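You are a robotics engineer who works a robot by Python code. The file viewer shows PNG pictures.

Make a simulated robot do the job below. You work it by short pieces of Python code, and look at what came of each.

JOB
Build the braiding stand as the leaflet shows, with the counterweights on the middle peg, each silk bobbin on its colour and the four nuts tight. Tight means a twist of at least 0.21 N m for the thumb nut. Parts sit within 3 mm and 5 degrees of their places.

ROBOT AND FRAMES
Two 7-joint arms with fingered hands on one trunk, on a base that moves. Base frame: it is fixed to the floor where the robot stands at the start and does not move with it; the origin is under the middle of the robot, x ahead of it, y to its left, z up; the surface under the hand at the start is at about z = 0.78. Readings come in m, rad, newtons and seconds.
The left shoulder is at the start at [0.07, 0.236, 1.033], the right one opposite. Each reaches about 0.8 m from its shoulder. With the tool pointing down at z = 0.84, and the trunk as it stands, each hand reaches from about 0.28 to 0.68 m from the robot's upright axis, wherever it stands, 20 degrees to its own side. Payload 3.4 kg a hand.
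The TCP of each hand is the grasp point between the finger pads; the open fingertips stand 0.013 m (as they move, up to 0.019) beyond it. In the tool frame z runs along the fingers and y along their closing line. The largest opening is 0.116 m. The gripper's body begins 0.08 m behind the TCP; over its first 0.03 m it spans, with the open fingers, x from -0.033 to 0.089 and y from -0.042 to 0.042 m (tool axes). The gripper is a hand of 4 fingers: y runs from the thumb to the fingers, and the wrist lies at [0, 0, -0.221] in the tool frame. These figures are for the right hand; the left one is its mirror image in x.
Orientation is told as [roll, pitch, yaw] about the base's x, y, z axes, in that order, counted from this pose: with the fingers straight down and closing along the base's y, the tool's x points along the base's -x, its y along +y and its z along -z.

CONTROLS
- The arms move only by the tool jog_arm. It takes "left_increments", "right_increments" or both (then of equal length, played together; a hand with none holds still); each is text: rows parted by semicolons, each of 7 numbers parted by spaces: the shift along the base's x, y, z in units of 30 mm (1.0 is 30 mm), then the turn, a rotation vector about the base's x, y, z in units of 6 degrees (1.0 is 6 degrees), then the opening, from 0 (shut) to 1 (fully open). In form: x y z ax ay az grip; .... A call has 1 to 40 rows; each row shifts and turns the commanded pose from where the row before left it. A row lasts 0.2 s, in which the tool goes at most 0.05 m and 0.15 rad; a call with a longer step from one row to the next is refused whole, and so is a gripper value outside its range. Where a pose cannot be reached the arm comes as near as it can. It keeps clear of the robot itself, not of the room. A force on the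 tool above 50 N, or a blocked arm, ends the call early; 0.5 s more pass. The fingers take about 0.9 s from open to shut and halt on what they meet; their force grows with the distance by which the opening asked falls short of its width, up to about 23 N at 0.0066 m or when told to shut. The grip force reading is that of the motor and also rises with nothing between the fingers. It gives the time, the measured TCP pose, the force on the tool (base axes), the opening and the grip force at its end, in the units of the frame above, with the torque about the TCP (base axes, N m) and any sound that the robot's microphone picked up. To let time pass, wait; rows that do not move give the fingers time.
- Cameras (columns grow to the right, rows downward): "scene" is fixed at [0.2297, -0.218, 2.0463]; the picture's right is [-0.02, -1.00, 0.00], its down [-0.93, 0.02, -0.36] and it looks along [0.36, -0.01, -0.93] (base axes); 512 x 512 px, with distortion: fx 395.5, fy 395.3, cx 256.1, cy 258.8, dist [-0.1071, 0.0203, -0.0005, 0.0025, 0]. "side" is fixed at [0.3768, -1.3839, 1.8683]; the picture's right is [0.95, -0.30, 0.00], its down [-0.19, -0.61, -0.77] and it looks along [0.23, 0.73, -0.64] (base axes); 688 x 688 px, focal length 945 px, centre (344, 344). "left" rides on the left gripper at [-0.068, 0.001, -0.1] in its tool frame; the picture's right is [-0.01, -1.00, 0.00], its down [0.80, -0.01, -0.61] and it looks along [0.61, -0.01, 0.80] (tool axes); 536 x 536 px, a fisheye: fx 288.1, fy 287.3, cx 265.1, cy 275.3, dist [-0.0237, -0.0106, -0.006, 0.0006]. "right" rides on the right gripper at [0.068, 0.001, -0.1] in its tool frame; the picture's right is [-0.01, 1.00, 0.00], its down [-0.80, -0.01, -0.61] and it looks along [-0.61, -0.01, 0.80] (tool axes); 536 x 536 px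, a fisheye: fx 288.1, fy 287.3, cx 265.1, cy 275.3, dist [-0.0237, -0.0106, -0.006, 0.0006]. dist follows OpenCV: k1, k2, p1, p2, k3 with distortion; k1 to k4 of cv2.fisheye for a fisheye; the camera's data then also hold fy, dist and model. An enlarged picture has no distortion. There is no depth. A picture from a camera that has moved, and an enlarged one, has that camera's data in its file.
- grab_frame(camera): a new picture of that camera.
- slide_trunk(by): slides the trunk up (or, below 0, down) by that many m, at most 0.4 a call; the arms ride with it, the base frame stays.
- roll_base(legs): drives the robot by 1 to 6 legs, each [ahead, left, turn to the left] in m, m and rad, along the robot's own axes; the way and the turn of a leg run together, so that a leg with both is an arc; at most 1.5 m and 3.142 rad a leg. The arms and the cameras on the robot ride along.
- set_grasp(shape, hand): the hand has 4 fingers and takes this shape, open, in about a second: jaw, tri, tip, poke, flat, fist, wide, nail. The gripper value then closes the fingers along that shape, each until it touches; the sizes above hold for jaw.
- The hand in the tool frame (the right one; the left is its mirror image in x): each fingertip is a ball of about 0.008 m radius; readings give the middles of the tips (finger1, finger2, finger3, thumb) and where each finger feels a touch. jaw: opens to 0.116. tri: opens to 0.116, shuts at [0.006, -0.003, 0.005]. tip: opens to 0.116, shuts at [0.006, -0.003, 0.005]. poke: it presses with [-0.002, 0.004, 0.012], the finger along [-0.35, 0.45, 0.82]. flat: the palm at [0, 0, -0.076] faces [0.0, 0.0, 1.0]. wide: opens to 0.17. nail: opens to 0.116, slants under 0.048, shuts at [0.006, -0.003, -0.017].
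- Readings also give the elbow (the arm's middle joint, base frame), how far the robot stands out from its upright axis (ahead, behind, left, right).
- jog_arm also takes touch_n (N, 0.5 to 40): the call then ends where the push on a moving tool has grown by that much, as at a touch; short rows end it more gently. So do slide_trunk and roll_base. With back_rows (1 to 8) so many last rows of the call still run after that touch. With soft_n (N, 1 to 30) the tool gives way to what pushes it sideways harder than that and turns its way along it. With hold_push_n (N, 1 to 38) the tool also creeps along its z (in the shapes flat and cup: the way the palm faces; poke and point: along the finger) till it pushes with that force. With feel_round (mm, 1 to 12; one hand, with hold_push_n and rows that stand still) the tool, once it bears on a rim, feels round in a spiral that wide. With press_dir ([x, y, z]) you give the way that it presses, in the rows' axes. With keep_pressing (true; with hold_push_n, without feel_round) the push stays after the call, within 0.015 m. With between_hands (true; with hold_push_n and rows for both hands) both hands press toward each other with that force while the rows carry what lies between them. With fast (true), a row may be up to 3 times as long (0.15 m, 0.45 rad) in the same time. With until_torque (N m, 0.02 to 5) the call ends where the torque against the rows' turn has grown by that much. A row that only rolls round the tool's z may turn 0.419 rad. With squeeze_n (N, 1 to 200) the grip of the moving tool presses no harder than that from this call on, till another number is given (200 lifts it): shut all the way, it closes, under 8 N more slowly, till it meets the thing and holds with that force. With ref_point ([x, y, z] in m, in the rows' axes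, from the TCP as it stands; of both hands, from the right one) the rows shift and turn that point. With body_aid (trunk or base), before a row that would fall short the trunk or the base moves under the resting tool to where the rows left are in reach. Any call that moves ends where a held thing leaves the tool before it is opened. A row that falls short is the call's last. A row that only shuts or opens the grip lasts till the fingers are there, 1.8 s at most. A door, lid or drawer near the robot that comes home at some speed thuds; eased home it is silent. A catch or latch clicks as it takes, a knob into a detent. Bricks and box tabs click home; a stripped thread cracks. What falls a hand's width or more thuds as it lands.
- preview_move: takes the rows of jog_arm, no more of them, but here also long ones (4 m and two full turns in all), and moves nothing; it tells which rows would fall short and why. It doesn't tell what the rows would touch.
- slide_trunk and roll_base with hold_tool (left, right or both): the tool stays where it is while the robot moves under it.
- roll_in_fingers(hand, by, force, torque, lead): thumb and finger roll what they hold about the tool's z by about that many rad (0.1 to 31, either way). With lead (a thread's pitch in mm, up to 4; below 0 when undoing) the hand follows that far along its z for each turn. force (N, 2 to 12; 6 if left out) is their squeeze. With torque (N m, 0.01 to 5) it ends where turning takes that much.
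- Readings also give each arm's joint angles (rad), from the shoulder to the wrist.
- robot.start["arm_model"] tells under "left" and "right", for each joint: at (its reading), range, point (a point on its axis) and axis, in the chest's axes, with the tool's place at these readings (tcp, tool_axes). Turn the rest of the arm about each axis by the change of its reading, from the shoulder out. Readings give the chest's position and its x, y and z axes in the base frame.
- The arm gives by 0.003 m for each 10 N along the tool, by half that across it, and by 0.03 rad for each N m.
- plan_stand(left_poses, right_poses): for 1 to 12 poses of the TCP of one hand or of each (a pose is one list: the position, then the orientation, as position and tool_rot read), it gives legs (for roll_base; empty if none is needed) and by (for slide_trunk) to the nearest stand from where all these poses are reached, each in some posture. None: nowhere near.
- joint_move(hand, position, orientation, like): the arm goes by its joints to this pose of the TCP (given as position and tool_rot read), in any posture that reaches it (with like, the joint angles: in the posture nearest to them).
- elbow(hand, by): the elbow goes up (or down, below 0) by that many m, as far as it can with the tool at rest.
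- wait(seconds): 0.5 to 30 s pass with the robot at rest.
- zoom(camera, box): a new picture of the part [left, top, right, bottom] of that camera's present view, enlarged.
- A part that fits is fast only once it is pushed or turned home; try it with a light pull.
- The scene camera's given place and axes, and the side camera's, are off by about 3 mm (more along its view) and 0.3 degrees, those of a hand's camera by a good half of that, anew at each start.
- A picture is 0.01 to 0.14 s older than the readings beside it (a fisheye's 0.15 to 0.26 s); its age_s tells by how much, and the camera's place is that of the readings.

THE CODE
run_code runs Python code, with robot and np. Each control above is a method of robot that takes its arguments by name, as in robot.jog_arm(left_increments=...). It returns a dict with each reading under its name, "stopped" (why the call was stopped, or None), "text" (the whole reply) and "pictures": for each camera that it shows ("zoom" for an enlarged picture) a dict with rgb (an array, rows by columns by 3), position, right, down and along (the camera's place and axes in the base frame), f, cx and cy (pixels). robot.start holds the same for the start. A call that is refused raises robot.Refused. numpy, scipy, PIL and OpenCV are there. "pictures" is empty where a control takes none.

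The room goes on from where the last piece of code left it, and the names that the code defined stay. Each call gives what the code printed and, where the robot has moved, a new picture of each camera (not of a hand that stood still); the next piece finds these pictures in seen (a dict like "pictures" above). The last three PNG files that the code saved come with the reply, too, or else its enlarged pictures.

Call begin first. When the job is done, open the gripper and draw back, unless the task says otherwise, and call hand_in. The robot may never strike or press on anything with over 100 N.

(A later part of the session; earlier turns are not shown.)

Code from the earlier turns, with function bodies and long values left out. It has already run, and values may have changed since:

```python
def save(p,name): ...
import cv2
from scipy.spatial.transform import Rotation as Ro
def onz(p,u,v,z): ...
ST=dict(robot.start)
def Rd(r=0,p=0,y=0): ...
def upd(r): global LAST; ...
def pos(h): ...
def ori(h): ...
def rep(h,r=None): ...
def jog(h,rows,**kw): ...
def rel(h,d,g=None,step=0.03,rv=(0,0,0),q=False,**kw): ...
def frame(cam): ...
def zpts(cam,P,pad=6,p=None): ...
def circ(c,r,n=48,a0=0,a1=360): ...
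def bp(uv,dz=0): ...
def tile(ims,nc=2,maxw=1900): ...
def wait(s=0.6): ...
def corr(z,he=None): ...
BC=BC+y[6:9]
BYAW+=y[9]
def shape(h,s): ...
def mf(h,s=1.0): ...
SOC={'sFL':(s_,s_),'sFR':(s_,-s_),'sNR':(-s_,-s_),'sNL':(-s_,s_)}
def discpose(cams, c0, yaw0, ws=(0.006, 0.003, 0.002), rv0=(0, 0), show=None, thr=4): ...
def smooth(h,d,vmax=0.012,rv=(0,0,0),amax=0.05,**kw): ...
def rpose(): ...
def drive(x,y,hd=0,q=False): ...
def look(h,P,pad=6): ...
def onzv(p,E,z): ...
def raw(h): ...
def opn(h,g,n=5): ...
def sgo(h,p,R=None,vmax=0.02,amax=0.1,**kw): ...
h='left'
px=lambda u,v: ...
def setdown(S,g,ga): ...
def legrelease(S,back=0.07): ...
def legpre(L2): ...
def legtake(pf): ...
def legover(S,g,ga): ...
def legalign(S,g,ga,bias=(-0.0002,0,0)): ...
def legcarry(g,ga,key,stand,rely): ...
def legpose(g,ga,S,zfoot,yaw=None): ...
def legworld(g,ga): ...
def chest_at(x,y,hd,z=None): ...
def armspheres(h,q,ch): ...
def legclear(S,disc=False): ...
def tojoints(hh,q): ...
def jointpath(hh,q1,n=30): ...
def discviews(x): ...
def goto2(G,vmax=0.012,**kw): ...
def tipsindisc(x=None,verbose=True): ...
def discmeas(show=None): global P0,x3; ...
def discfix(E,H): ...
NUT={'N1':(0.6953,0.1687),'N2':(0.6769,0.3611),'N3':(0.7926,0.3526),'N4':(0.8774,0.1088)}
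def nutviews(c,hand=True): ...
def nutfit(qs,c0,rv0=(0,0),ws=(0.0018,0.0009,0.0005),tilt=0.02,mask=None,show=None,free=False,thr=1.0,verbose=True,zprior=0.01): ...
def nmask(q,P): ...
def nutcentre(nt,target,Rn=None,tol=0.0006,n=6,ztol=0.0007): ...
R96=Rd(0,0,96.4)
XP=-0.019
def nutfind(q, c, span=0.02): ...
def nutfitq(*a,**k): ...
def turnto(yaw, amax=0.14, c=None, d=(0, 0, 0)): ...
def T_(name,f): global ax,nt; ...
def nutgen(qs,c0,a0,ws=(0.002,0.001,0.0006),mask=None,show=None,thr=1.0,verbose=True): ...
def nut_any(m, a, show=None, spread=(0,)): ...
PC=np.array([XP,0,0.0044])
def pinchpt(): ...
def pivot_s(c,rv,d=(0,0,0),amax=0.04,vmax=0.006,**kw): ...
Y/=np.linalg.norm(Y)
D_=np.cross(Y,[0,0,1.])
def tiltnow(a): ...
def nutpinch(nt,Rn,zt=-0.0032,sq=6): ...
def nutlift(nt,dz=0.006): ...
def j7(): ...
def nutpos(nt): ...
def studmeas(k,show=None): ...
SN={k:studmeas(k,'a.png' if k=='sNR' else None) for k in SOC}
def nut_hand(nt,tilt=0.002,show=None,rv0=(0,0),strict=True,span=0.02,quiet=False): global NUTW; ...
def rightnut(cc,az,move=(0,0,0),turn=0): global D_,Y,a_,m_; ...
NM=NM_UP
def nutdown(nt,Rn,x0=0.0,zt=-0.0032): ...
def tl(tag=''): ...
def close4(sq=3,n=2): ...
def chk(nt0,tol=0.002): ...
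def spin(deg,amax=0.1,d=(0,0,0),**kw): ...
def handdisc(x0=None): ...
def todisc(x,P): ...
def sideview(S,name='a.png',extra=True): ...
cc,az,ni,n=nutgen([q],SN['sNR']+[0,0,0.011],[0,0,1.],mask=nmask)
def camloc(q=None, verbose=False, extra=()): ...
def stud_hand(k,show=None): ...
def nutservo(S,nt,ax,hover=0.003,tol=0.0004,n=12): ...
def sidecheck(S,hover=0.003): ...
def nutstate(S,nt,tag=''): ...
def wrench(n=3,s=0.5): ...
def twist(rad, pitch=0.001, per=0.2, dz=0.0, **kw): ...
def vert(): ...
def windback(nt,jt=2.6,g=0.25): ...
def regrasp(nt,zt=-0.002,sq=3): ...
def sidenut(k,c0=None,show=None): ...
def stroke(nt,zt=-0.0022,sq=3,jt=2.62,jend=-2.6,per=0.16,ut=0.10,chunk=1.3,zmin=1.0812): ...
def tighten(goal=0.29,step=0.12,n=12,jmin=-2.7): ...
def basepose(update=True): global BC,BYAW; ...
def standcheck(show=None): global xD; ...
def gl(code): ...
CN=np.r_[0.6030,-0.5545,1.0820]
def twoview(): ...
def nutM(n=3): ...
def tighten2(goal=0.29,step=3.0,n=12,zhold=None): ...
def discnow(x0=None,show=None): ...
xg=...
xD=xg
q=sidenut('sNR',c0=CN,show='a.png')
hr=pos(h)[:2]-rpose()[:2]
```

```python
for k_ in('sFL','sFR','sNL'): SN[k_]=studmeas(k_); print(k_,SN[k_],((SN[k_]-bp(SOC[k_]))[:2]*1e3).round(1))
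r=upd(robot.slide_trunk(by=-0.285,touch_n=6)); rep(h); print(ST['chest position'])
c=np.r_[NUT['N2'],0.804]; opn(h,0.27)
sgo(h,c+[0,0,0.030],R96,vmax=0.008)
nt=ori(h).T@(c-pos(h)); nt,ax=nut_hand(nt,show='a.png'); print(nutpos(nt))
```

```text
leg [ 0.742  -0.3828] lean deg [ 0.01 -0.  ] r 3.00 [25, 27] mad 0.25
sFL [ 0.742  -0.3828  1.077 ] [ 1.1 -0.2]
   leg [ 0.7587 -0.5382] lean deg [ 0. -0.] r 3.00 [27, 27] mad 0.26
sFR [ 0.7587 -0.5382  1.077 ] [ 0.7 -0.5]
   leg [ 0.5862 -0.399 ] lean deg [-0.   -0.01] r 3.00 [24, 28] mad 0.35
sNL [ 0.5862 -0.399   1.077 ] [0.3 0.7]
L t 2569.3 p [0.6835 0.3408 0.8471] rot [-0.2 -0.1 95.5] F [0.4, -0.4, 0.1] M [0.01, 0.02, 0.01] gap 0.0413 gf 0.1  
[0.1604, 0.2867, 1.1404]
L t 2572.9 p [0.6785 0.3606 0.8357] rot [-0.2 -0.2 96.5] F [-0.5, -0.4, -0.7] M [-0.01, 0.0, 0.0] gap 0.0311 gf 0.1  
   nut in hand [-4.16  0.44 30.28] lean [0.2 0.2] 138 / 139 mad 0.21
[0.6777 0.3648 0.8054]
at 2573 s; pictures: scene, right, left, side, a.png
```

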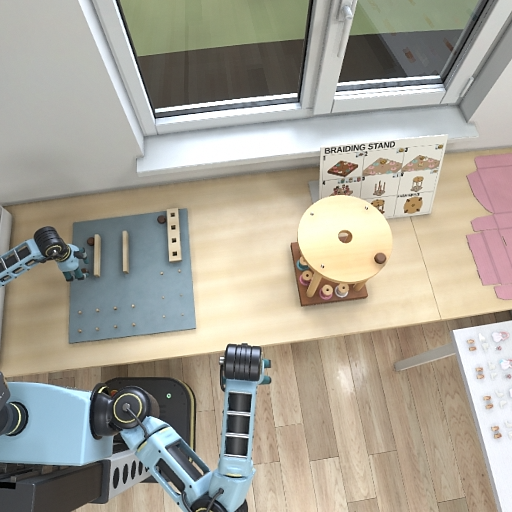

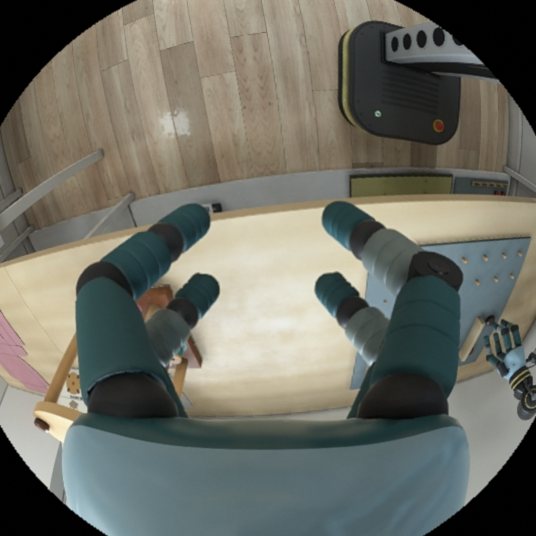

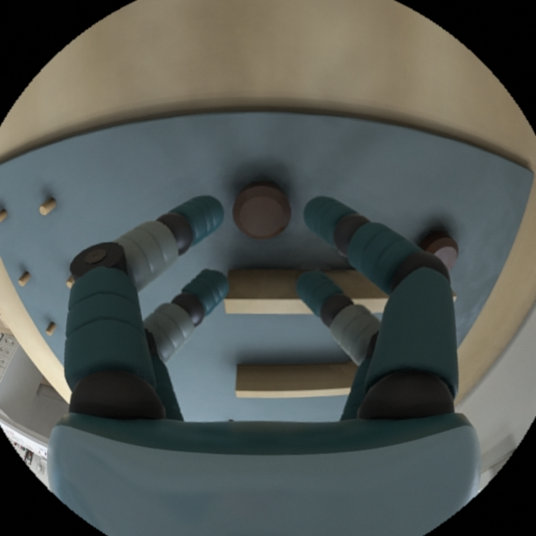

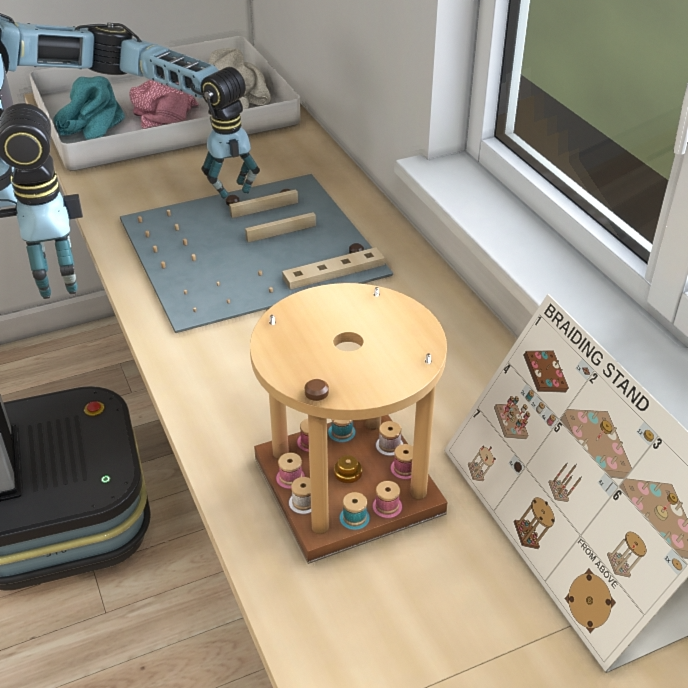

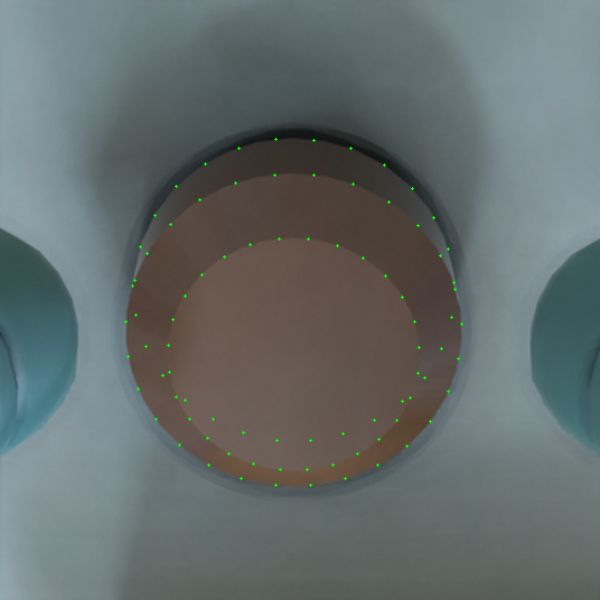

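```python
nt=nutdown(nt,R96); print(pos(h),mf(h)); assert np.linalg.norm(nt[:2])<0.0015
opn(h,0.17); close4(3); wait(); nt,ax=nut_hand(nt,tilt=0.1)
smooth(h,[0,0,0.012],vmax=0.004); nt,ax=chk(nt); tl('lifted')
smooth(h,[0,0,0.04],vmax=0.006); nt,ax=chk(nt); tl('lifted'); twoview()
```

```text
nut in hand [-3.12  0.26 30.5 ] lean [0.3 0.1] 136 / 139 mad 0.21
   nut in hand [0.15 0.74 9.66] lean [0.2 0.2] 137 / 139 mad 0.2
   nut in hand [0.1  0.73 9.68] lean [0.3 0.2] 137 / 139 mad 0.19
   nut in hand [-0.54 -1.06 -1.14] lean [0.3 0.2] 138 / 139 mad 0.2
   nut in hand [ 0.78 -0.88 -0.56] lean [0.3 0.1] 138 / 139 mad 0.2
   nut in hand [ 0.64 -0.97 -0.78] lean [0.3 0.1] 138 / 139 mad 0.17
   nut in hand [-0.29 -0.23 -1.13] lean [0.2 0.1] 138 / 139 mad 0.17
   nut in hand [-0.05 -0.39 -2.26] lean [0.2 0.1] 138 / 139 mad 0.18
   nut in hand [ 0.09  0.35 -2.48] lean [0.3 0.1] 137 / 139 mad 0.16
[0.6787 0.3641 0.8018] [-0.39 -0.1   1.14]
held y [ 8.   8.8 -7.7 -7.7] z [5.5 4.6 4.1 3.8] gf 3.1 gap 0.0015 touch [1, 1, 1, 1] 
   nut in hand [ 0.06  0.36 -2.75] lean [ 0.6 -0.2] 83 / 94 mad 0.21
L t 2589.5 p [0.679  0.3642 0.814 ] rot [-0.2 -0.2 96.7] F [0.9, 0.2, 0.6] M [0.01, -0.01, -0.01] gap 0.0015 gf 3.5  
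   nut in hand [ 0.04  0.42 -2.71] lean [ 0.6 -0.5] 84 / 94 mad 0.2
lifted y [ 8.   8.8 -7.7 -7.7] z [5.5 4.6 4.1 3.8] gf 2.7 gap 0.0015 touch [1, 1, 1, 1] 
L t 2592.4 p [0.6794 0.3634 0.8548] rot [-0.1 -0.2 96.5] F [0.6, -0.6, 0.2] M [0.0, -0.01, -0.02] gap 0.0015 gf 3.6  
   nut in hand [ 0.06  0.41 -2.64] lean [ 0.6 -0.5] 85 / 93 mad 0.24
lifted y [ 8.   8.8 -7.7 -7.7] z [5.5 4.6 4.1 3.8] gf 2.8 gap 0.0015 touch [1, 1, 1, 1]
at 2593 s; pictures: scene, left, side, a.png
```

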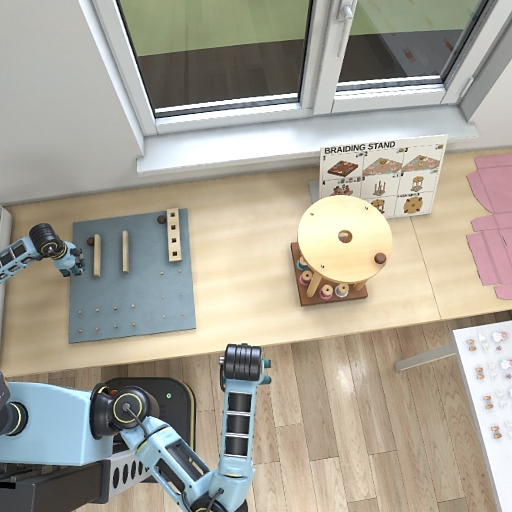

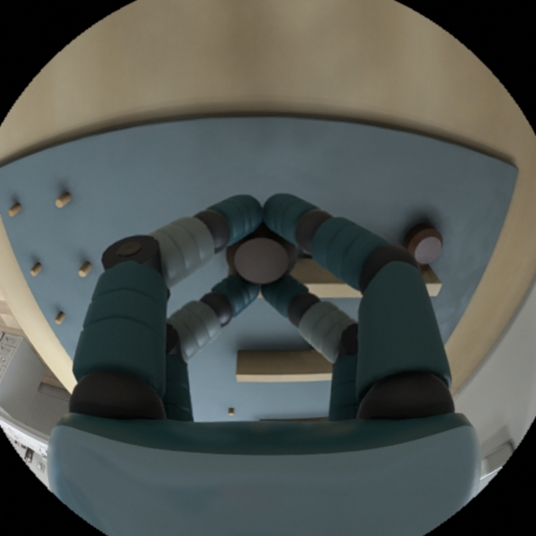

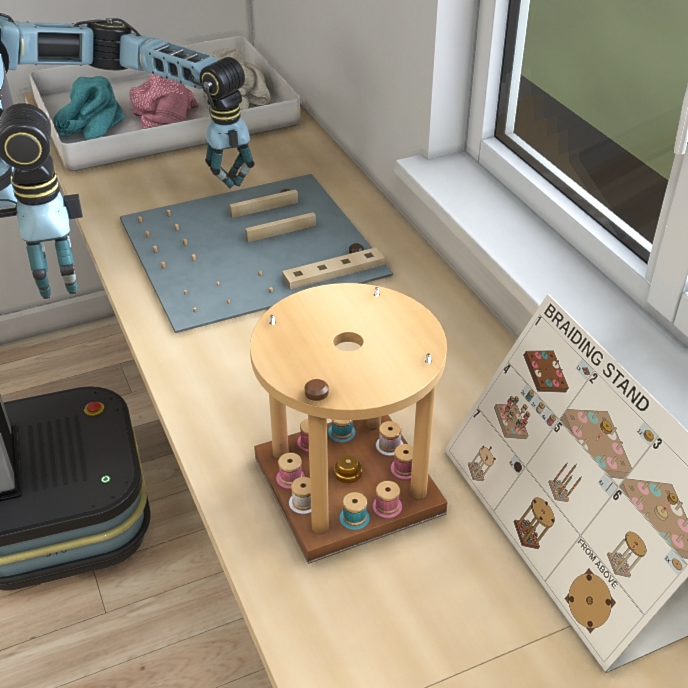

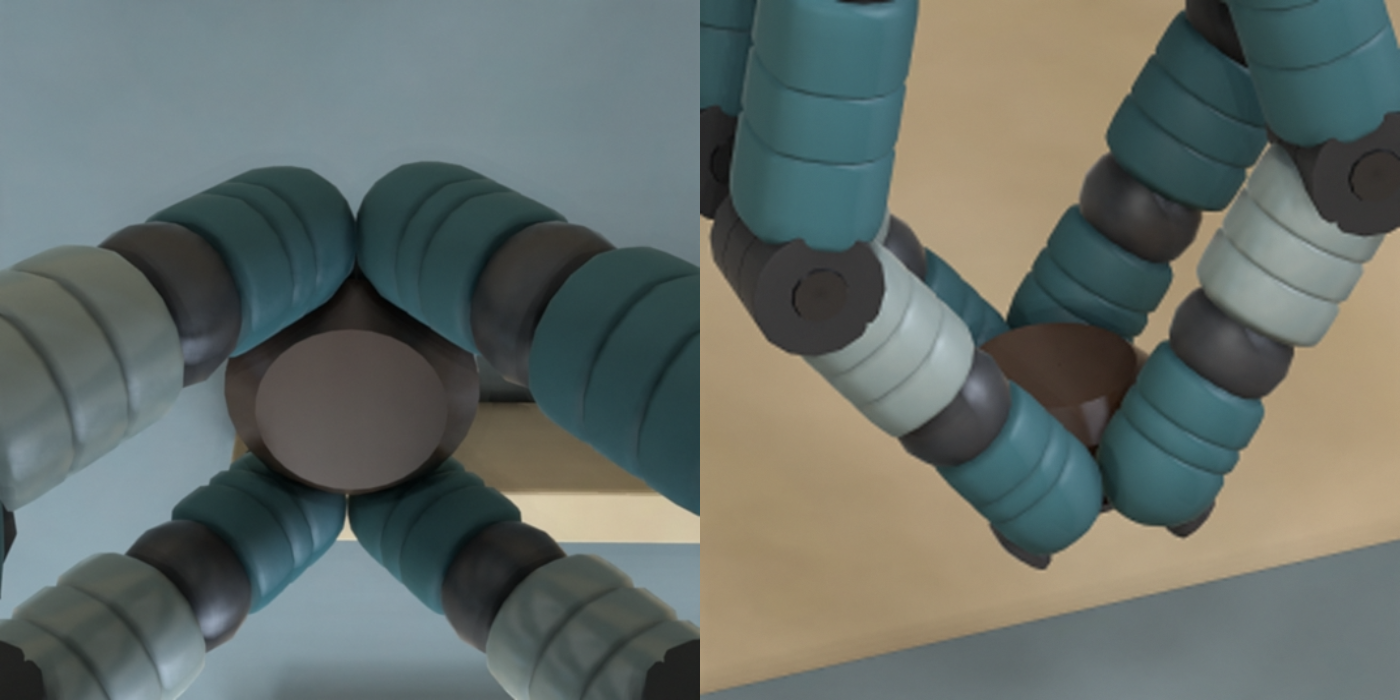

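```python
def carry(k,nt,rx):
    r=spin(np.degrees(2.4-j7()),amax=0.1); assert not r['stopped']; nt,ax=chk(nt); print('j7',j7())
    r=upd(robot.slide_trunk(by=float(min(1.412-ST['chest position'][2],0.3)),touch_n=6)); rep(h); assert not r['stopped']; nt,ax=chk(nt)
    tgt=SN[k][:2]+(ori(h)[:2,0])*0.018; hr=pos(h)[:2]-rpose()[:2]
    sgo(h,np.r_[rpose()[0]+tgt[0]-rx,rpose()[1]+0.075,1.128],ori(h),vmax=0.006); nt,ax=chk(nt)
    drive(rx,tgt[1]-0.075); nt,ax=chk(nt); rep(h)
    return nt,ax
nt,ax=carry('sFL',nt,0.205)
```

```text
nut in hand [ 0.1   0.4  -2.61] lean [ 0.6 -0.4] 84 / 93 mad 0.22
j7 2.379
L t 2601.3 p [0.679  0.3634 0.8767] rot [ -0.1  -0.3 171.4] F [-0.1, 0.2, 0.1] M [0.01, 0.04, 0.02] gap 0.001 gf 3.0 STOP: the held thing left the tool; the commanded pose is now the measured one
Traceback (most recent call last):
  File "code190", line 8, in <module>
    nt,ax=carry('sFL',nt,0.205)
          ~~~~~^^^^^^^^^^^^^^^^
  File "code190", line 3, in carry
    r=upd(robot.slide_trunk(by=float(min(1.412-ST['chest position'][2],0.3)),touch_n=6)); rep(h); assert not r['stopped']; nt,ax=chk(nt)
                                                                                                         ^^^^^^^^^^^^^^^^
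AssertionError
at 2601 s; pictures: scene, right, left, side, 4810_zoom.png
```

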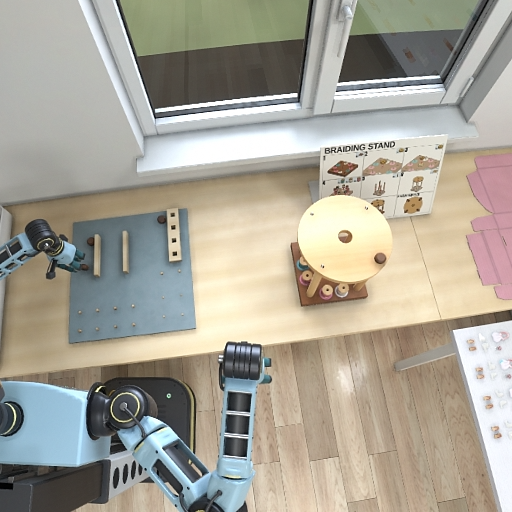

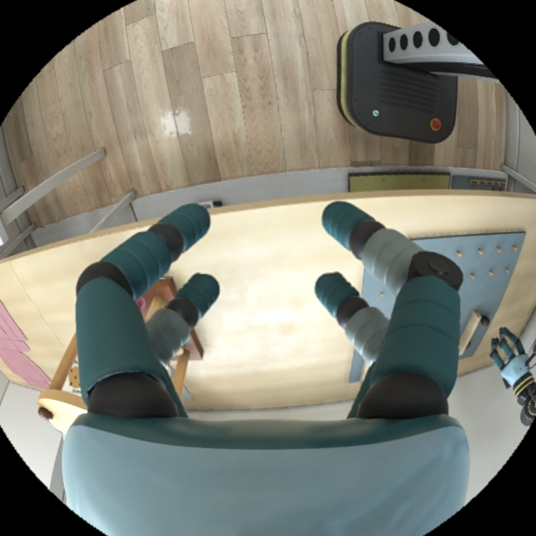

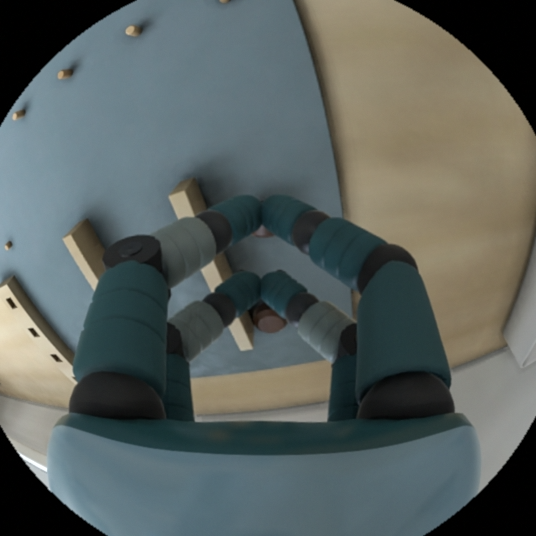

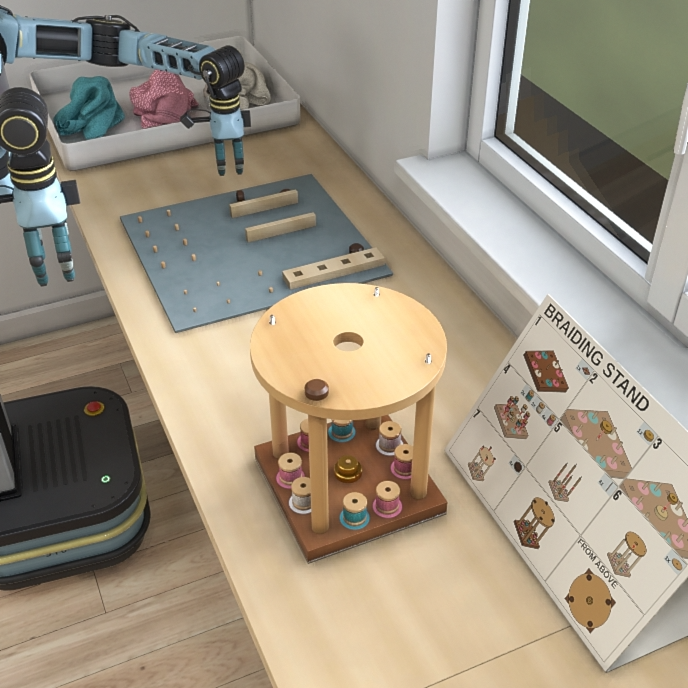

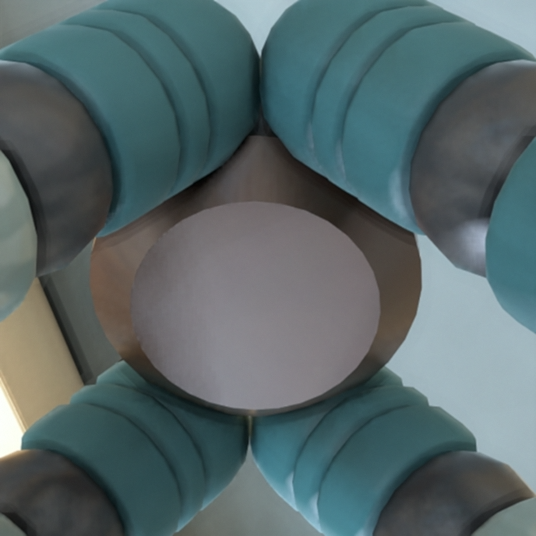

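```python
print(LAST['text'][:1500]); 
c=np.array([0.70,0.375,0.80]); P=np.vstack([circ(c,0.05)[0],circ(c+[0,0,0.02],0.05)[0]])
opn(h,0.5)
V=[corr(zpts(cam,P,pad=2)) for cam in('side','scene')]+[look(h,P)]
save(tile([cv2.resize(v['rgb'],(640,640)) for v in V],3),'a.png')
```

```text
time: 2601.3
left_position: [0.679, 0.3634, 0.8767]
left_tool_rot: [-0.001, -0.005, 2.991]
left_contact_force: [-0.1, 0.2, 0.1]
left_moment: [0.01, 0.04, 0.02]
left_finger_gap: 0.001
left_grip_force: 3.0
left_shape: jaw
left_fingertips: [[-0.0194, 0.0075, 0.0041], [0.0195, 0.007, 0.0043], [0.0196, -0.0059, 0.0038], [-0.0192, -0.0058, 0.0042]]
left_joint angles: [1.248, 0.372, -1.293, 1.391, -1.894, 1.667, 2.384]
left_elbow: [0.4893, 0.5967, 1.0794]
right_position: [0.3159, -0.1947, 1.0841]
right_tool_rot: [0.004, 0.009, -0.01]
right_contact_force: [-0.4, -1.1, -0.3]
right_moment: [0.0, 0.02, 0.0]
right_finger_gap: 0.0455
right_grip_force: 0.0
right_shape: jaw
right_fingertips: [[0.0188, 0.0293, 0.0047], [-0.0188, 0.0307, 0.004], [-0.0187, -0.0317, 0.0041], [0.0185, -0.0312, 0.0045]]
right_joint angles: [1.421, 2.464, -0.956, 2.255, -1.134, 1.89, 1.478]
right_elbow: [0.0373, -0.1393, 1.2045]
trunk travel left (down, up): [-0.664, 0.276]
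robot x, y, heading: [0.1579, 0.2897, -0.004]
stands out: [0.57, 0.263, 0.381, 0.546]
chest position: [0.1609, 0.2869, 1.1573]
chest axes: [[1.0, -0.0021, -0.0016], [0.0021, 1.0, 0.0012], [0.0016, -0.0012, 1.0]]
stopped: the held thing left the tool; the commanded pose is now the measured one
at 2604 s; pictures: scene, left, side, a.png
```

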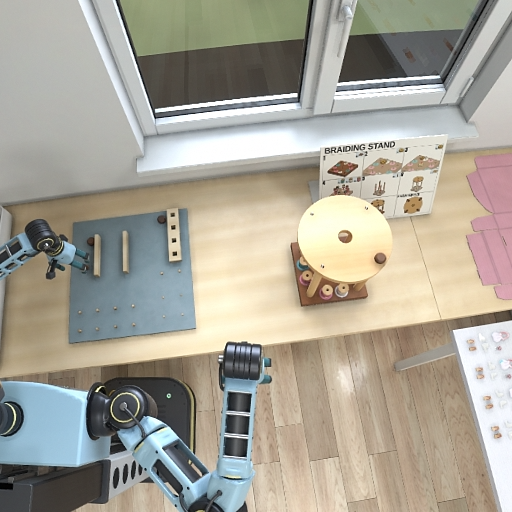

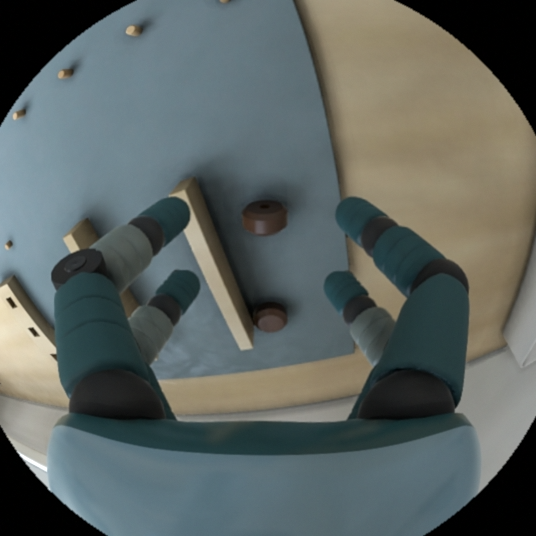

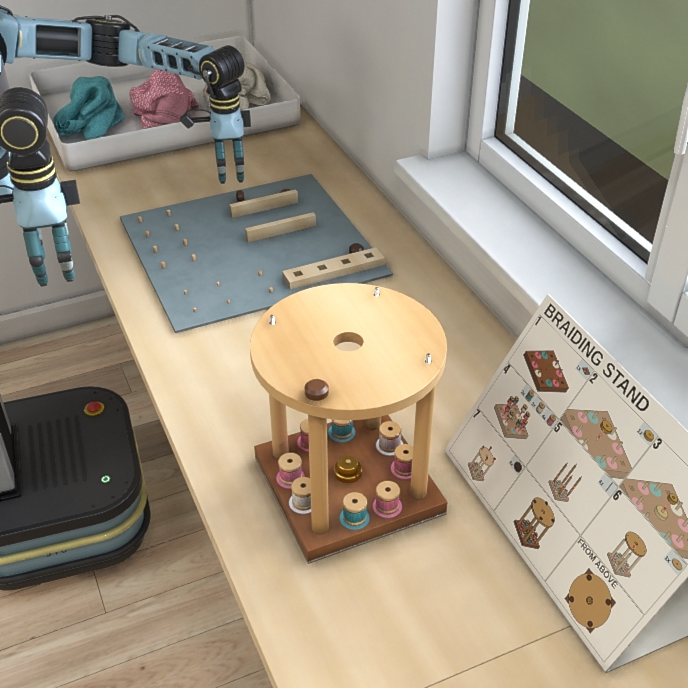

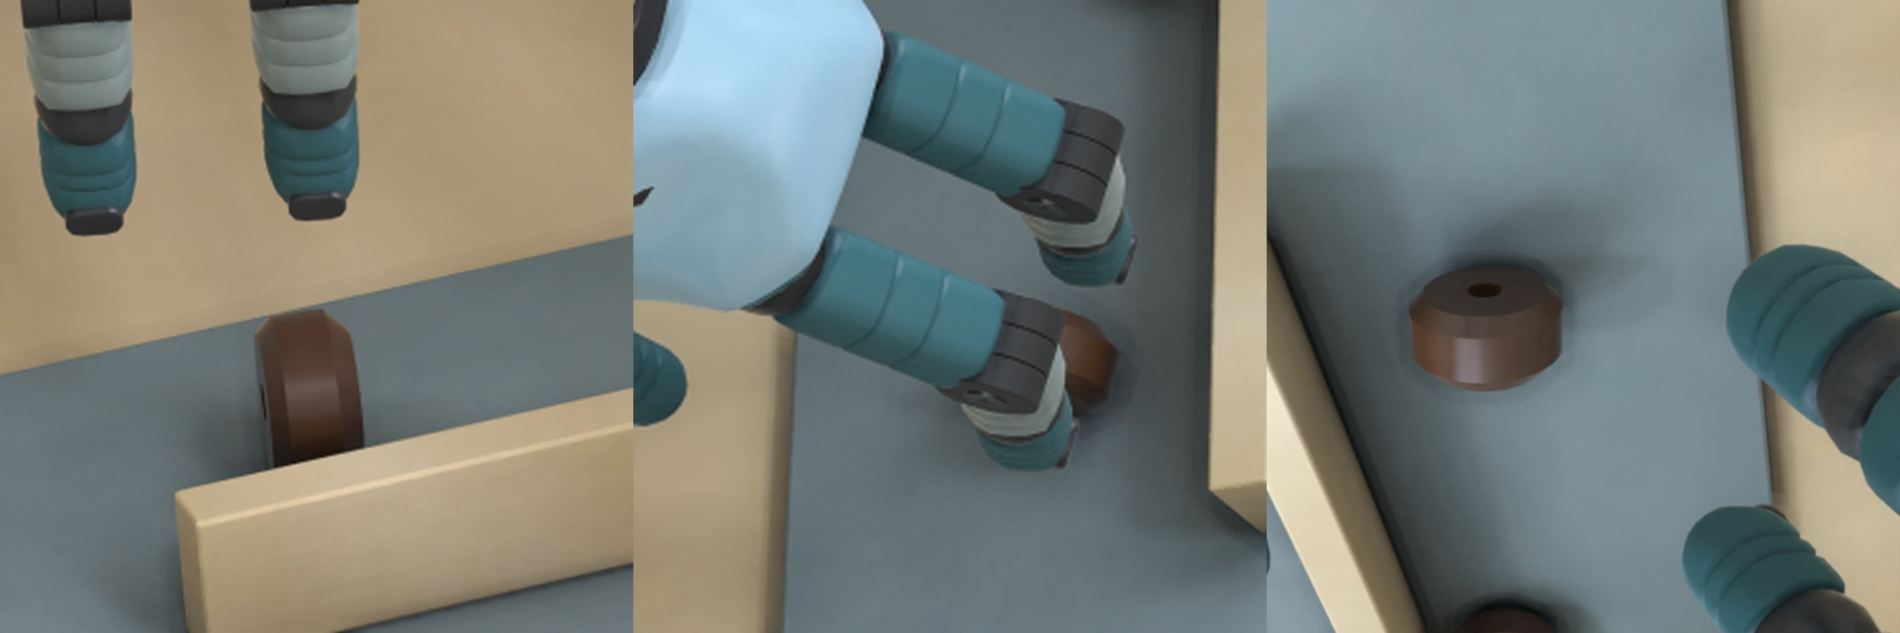

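```python
print(PC, Y, D_)
rel(h,[0,0,0.03],q=True)
ims=[]
for s_ in('tri','tip','nail'):
    shape(h,s_)
    for g_ in(0.4,0.25,0.12,0.0):
        jog(h,[[0,0,0,0,0,0,g_]]*6,squeeze_n=5); print(s_,g_,(np.array(ST['left_fingertips'])*1e3).round(1).tolist(),ST['left_finger_gap'])
        if g_ in(0.25,0.0): ims.append(cv2.resize(zpts('side',pos(h)+np.array([[-0.07,0,-0.03],[0.07,0,0.1]]),pad=2)['rgb'],(400,400))); ims.append(cv2.resize(frame(h)['rgb'],(400,400)))
shape(h,'jaw'); opn(h,0.5); save(tile(ims,4),'a.png')
```

```text
[-0.019   0.      0.0044] [-0.9937 -0.112   0.    ] [-0.112   0.9937  0.    ]
tri 0.4 [[-19.3, 31.1, 3.8], [18.6, 31.1, 5.0], [19.0, -30.7, 5.4], [-17.7, -31.2, 4.0]] 0.0466
tri 0.25 [[-18.6, 23.5, 4.9], [19.1, 22.0, 4.9], [18.8, -22.0, 3.2], [-17.7, -23.3, 5.8]] 0.0285
tri 0.12 [[-19.0, 14.0, 4.2], [19.5, 15.1, 3.2], [19.4, -15.2, 4.4], [-18.1, -14.2, 3.9]] 0.0147
tri 0.0 [[-19.8, 7.0, 4.1], [18.2, 5.5, 4.7], [18.7, -5.7, 4.2], [-18.1, -4.8, 4.4]] 0.0002
tip 0.4 [[-19.3, 31.2, 5.2], [19.8, 31.1, 5.3], [19.2, -31.5, 4.4], [-17.5, -30.8, 4.5]] 0.0457
tip 0.25 [[-19.7, 22.4, 5.4], [18.7, 22.0, 4.8], [19.5, -21.9, 5.1], [-18.1, -22.3, 4.7]] 0.0284
tip 0.12 [[-18.6, 15.3, 5.5], [19.1, 15.5, 4.4], [19.4, -15.0, 3.6], [-17.6, -15.6, 4.7]] 0.0147
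tip 0.0 [[-18.6, 6.3, 4.9], [19.1, 4.7, 3.4], [19.2, -6.8, 4.2], [-17.7, -5.4, 5.6]] 0.0
nail 0.4 [[-19.1, 28.2, -14.2], [19.8, 28.1, -13.7], [18.6, -27.6, -14.0], [-19.2, -28.0, -14.0]] 0.0468
nail 0.25 [[-19.1, 21.9, -17.2], [19.5, 23.4, -16.9], [19.6, -22.1, -17.5], [-19.0, -21.9, -17.7]] 0.0286
nail 0.12 [[-18.9, 15.1, -18.1], [18.4, 15.3, -18.4], [18.9, -14.6, -18.4], [-19.0, -14.6, -17.3]] 0.0136
nail 0.0 [[-18.1, 5.8, -16.9], [19.1, 6.2, -16.8], [18.2, -5.5, -17.5], [-18.5, -6.3, -17.5]] 0.0
at 2636 s; pictures: scene, left, side, a.png
```

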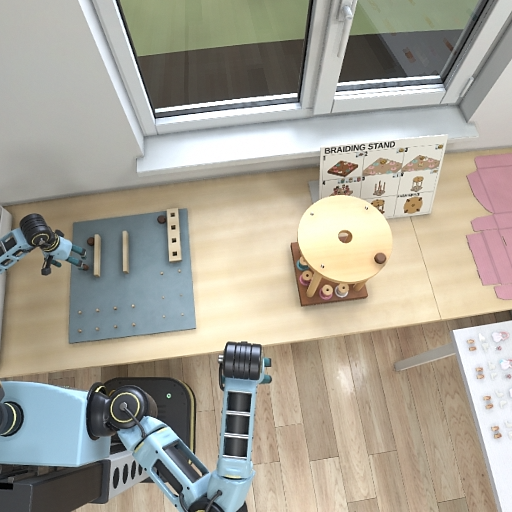

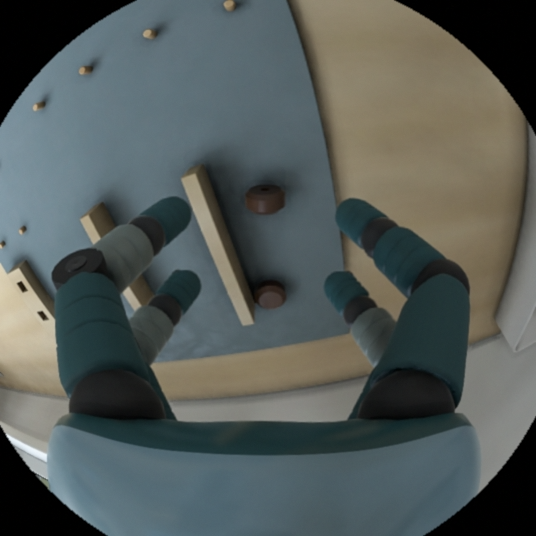

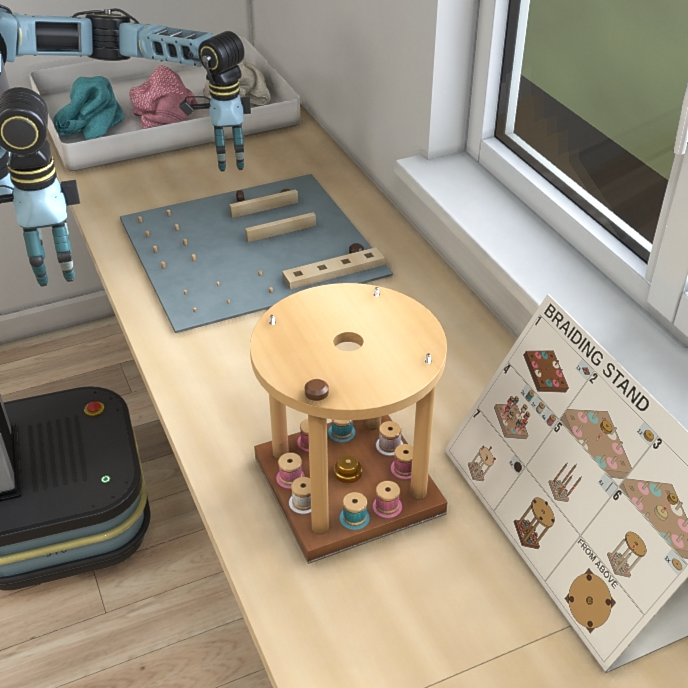

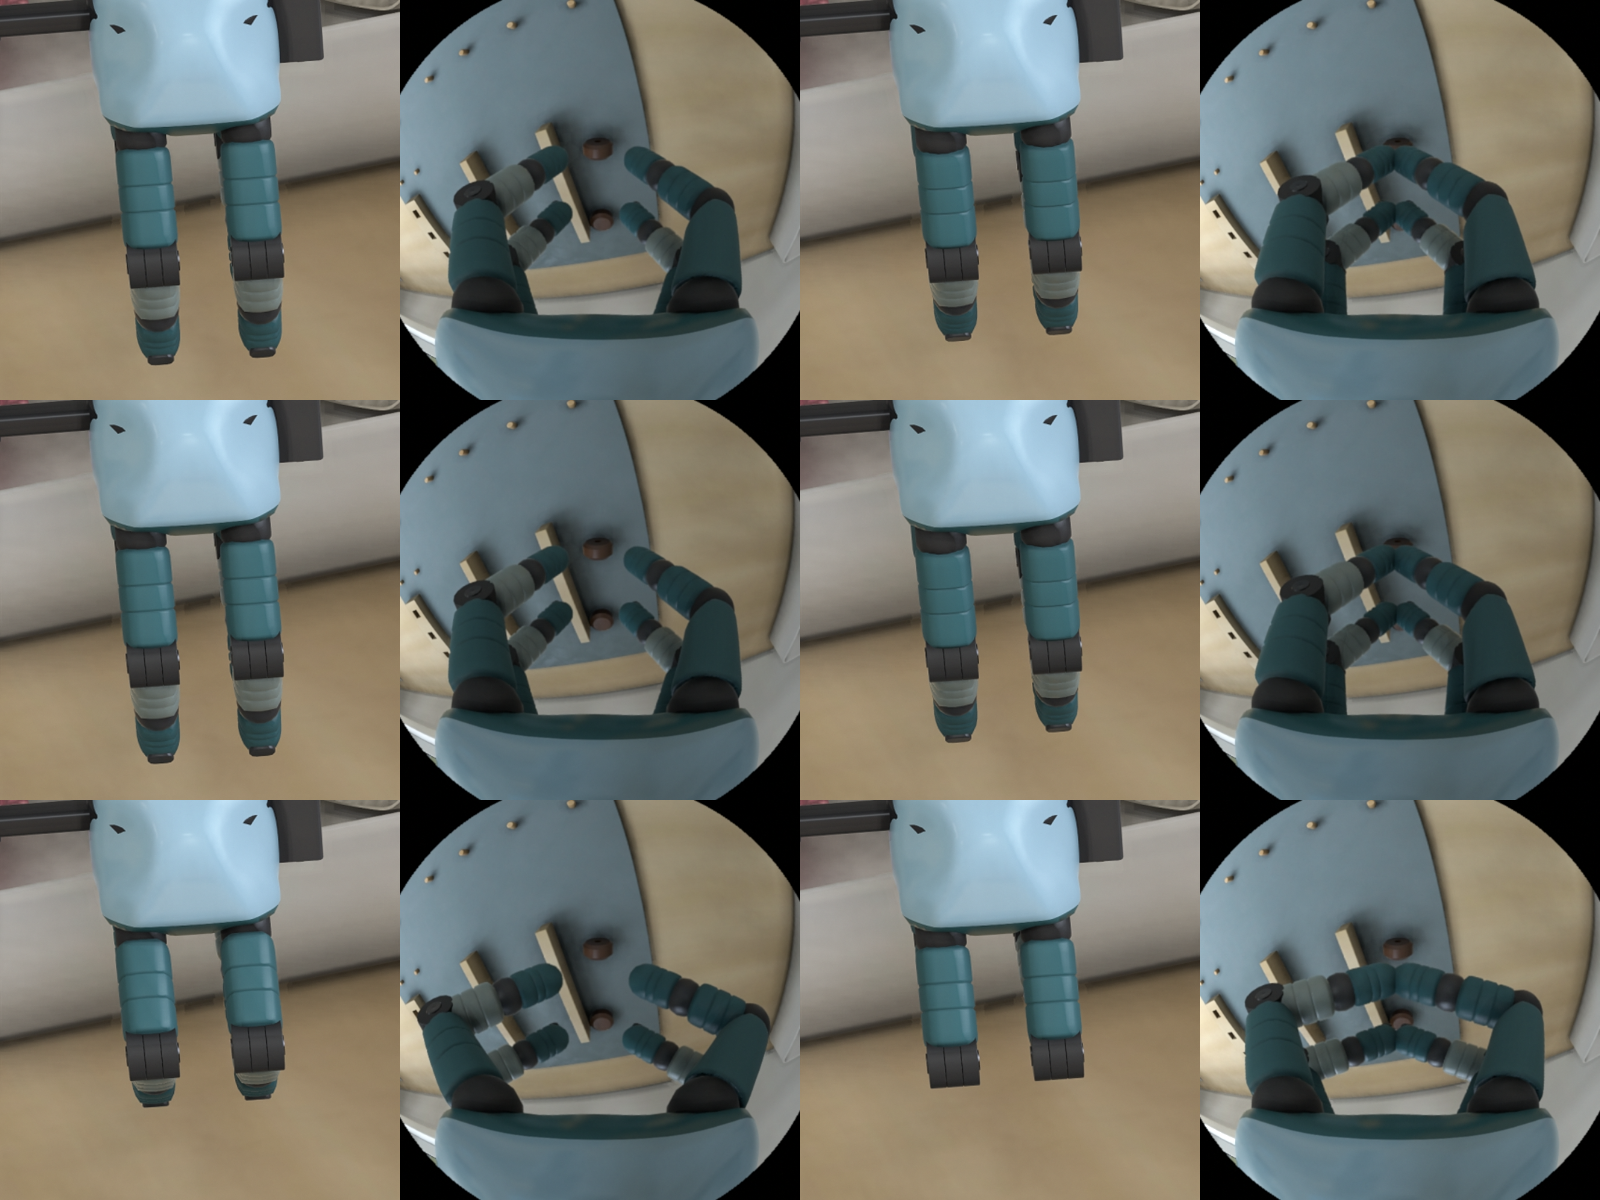

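```python
wait(); q=raw(h); cc=onz(q,[265,199],0.803) if 'onz' in globals() else None
cc=onzv(q,np.array([[265.,199.]]),np.array([0.803]))[0]; print(cc)
az=ori(h)[:,0].copy(); az[2]=0
P=cc+0.025*np.vstack([np.eye(3),-np.eye(3)]); V=[look(h,P),corr(zpts('side',P,pad=2))]
cc,az,ni,n=nutgen(V[:1],cc,az,mask=nmask,ws=(0.003,0.002,0.001,0.0006)); cc,az,ni,n=nutgen(V[:1],cc,az,mask=nmask,show='a.png'); print(cc,az,ni,n)
```

```text
Traceback (most recent call last):
  File "code193", line 1, in <module>
    wait(); q=raw(h); cc=onz(q,[265,199],0.803) if 'onz' in globals() else None
                         ~~~^^^^^^^^^^^^^^^^^^^
TypeError: onz() missing 1 required positional argument: 'z'
at 2637 s; pictures: scene, side
```

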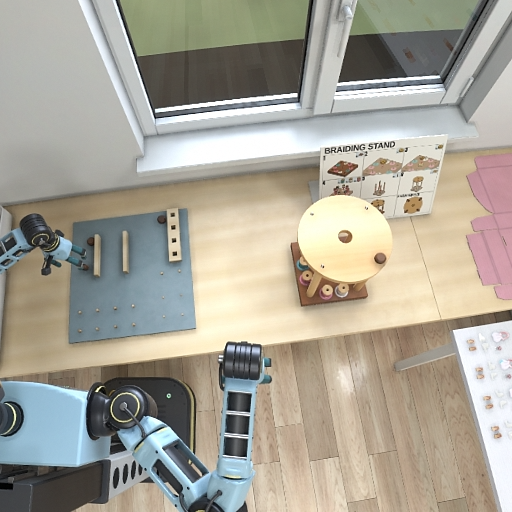

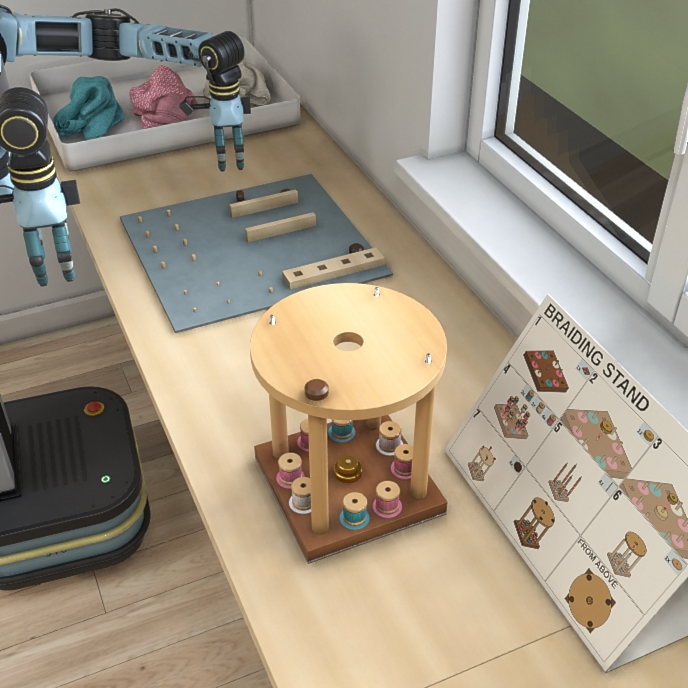

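```python
q=raw(h); cc=onzv(q,np.array([[265.,199.]]),np.array([0.803]))[0]; print(cc)
az=ori(h)[:,0].copy(); az[2]=0
P=cc+0.025*np.vstack([np.eye(3),-np.eye(3)]); V=[look(h,P),corr(zpts('side',P,pad=2))]
cc,az,ni,n=nutgen(V[:1],cc,az,mask=nmask,ws=(0.003,0.002,0.001,0.0006)); cc,az,ni,n=nutgen(V[:1],cc,az,mask=nmask,show='a.png'); print(cc,az,ni,n)
```

```text
[0.6955 0.3606 0.803 ]
[0.6939 0.3616 0.8069] [ 0.9959 -0.0845 -0.0318] 66 117
at 2637 s; pictures: a.png
```

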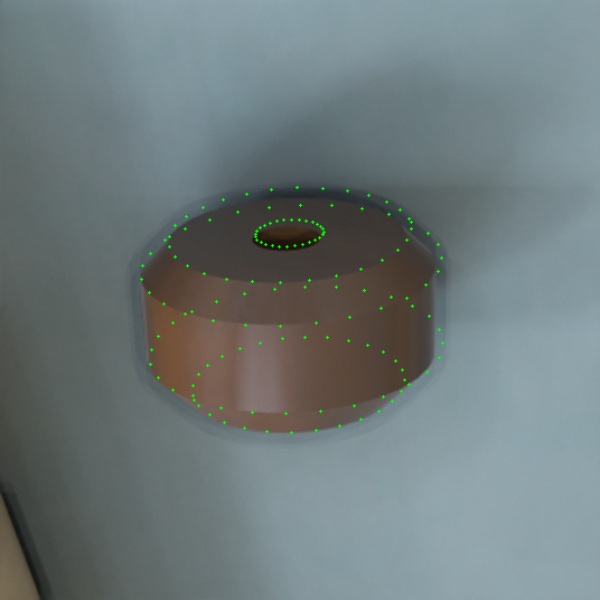

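```python
cc=np.array([0.6955,0.3608,0.804]); az=np.array([0.995,-0.1,0]); az/=np.linalg.norm(az); Rn=Rd(0,0,np.degrees(np.arctan2(-az[1],-az[0])))
jog(h,[[0,0,0,0,0,0,0]]*8,squeeze_n=2); tl()
p0=cc+az*0.042; sgo(h,np.r_[p0[:2],0.845],Rn,vmax=0.01); wait()
sgo(h,np.r_[p0[:2],0.8172],Rn,vmax=0.005,touch_n=3); wait(); ims=[frame(h)['rgb']]
for i in range(5):
    r=rel(h,-az*0.0045+[0,0,0.0005*(i>2)],step=0.0015,q=True,touch_n=3); wait(); print(pos(h),mf(h,0.5)); ims.append(frame(h)['rgb'])
    if r['stopped']: break
rel(h,[0,0,0.03],q=True); opn(h,0.3); ims.append(frame(h)['rgb'])
save(tile([cv2.resize(i_[90:330,145:385],(400,400)) for i_ in ims],4),'a.png')
```

```text
y [ 7.9  5.8 -7.4 -5.1] z [5.1 5.5 4.  5.2] gf 1.7 gap 0.0 touch [0, 0, 0, 0] 
L t 2643.0 p [0.7346 0.3566 0.846 ] rot [ -0.1  -0.2 174.1] F [0.4, 0.3, -0.5] M [0.0, 0.02, 0.01] gap 0.0 gf 2.0  
L t 2645.8 p [0.7398 0.3557 0.8196] rot [ -0.2   0.2 174.2] F [-0.5, 0.1, 0.7] M [0.0, -0.01, 0.01] gap 0.0 gf 1.9  
[0.7332 0.3553 0.8176] [-0.17  0.01 -0.05]
[0.7299 0.3582 0.8185] [0.09 0.02 0.12]
[0.7244 0.3592 0.8186] [ 0.15  0.06 -0.09]
[0.7203 0.3578 0.8183] [-0.12  0.07 -0.25]
[0.7173 0.3591 0.8185] [ 0.23 -0.15  0.06]
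at 2661 s; pictures: scene, left, side, a.png
```

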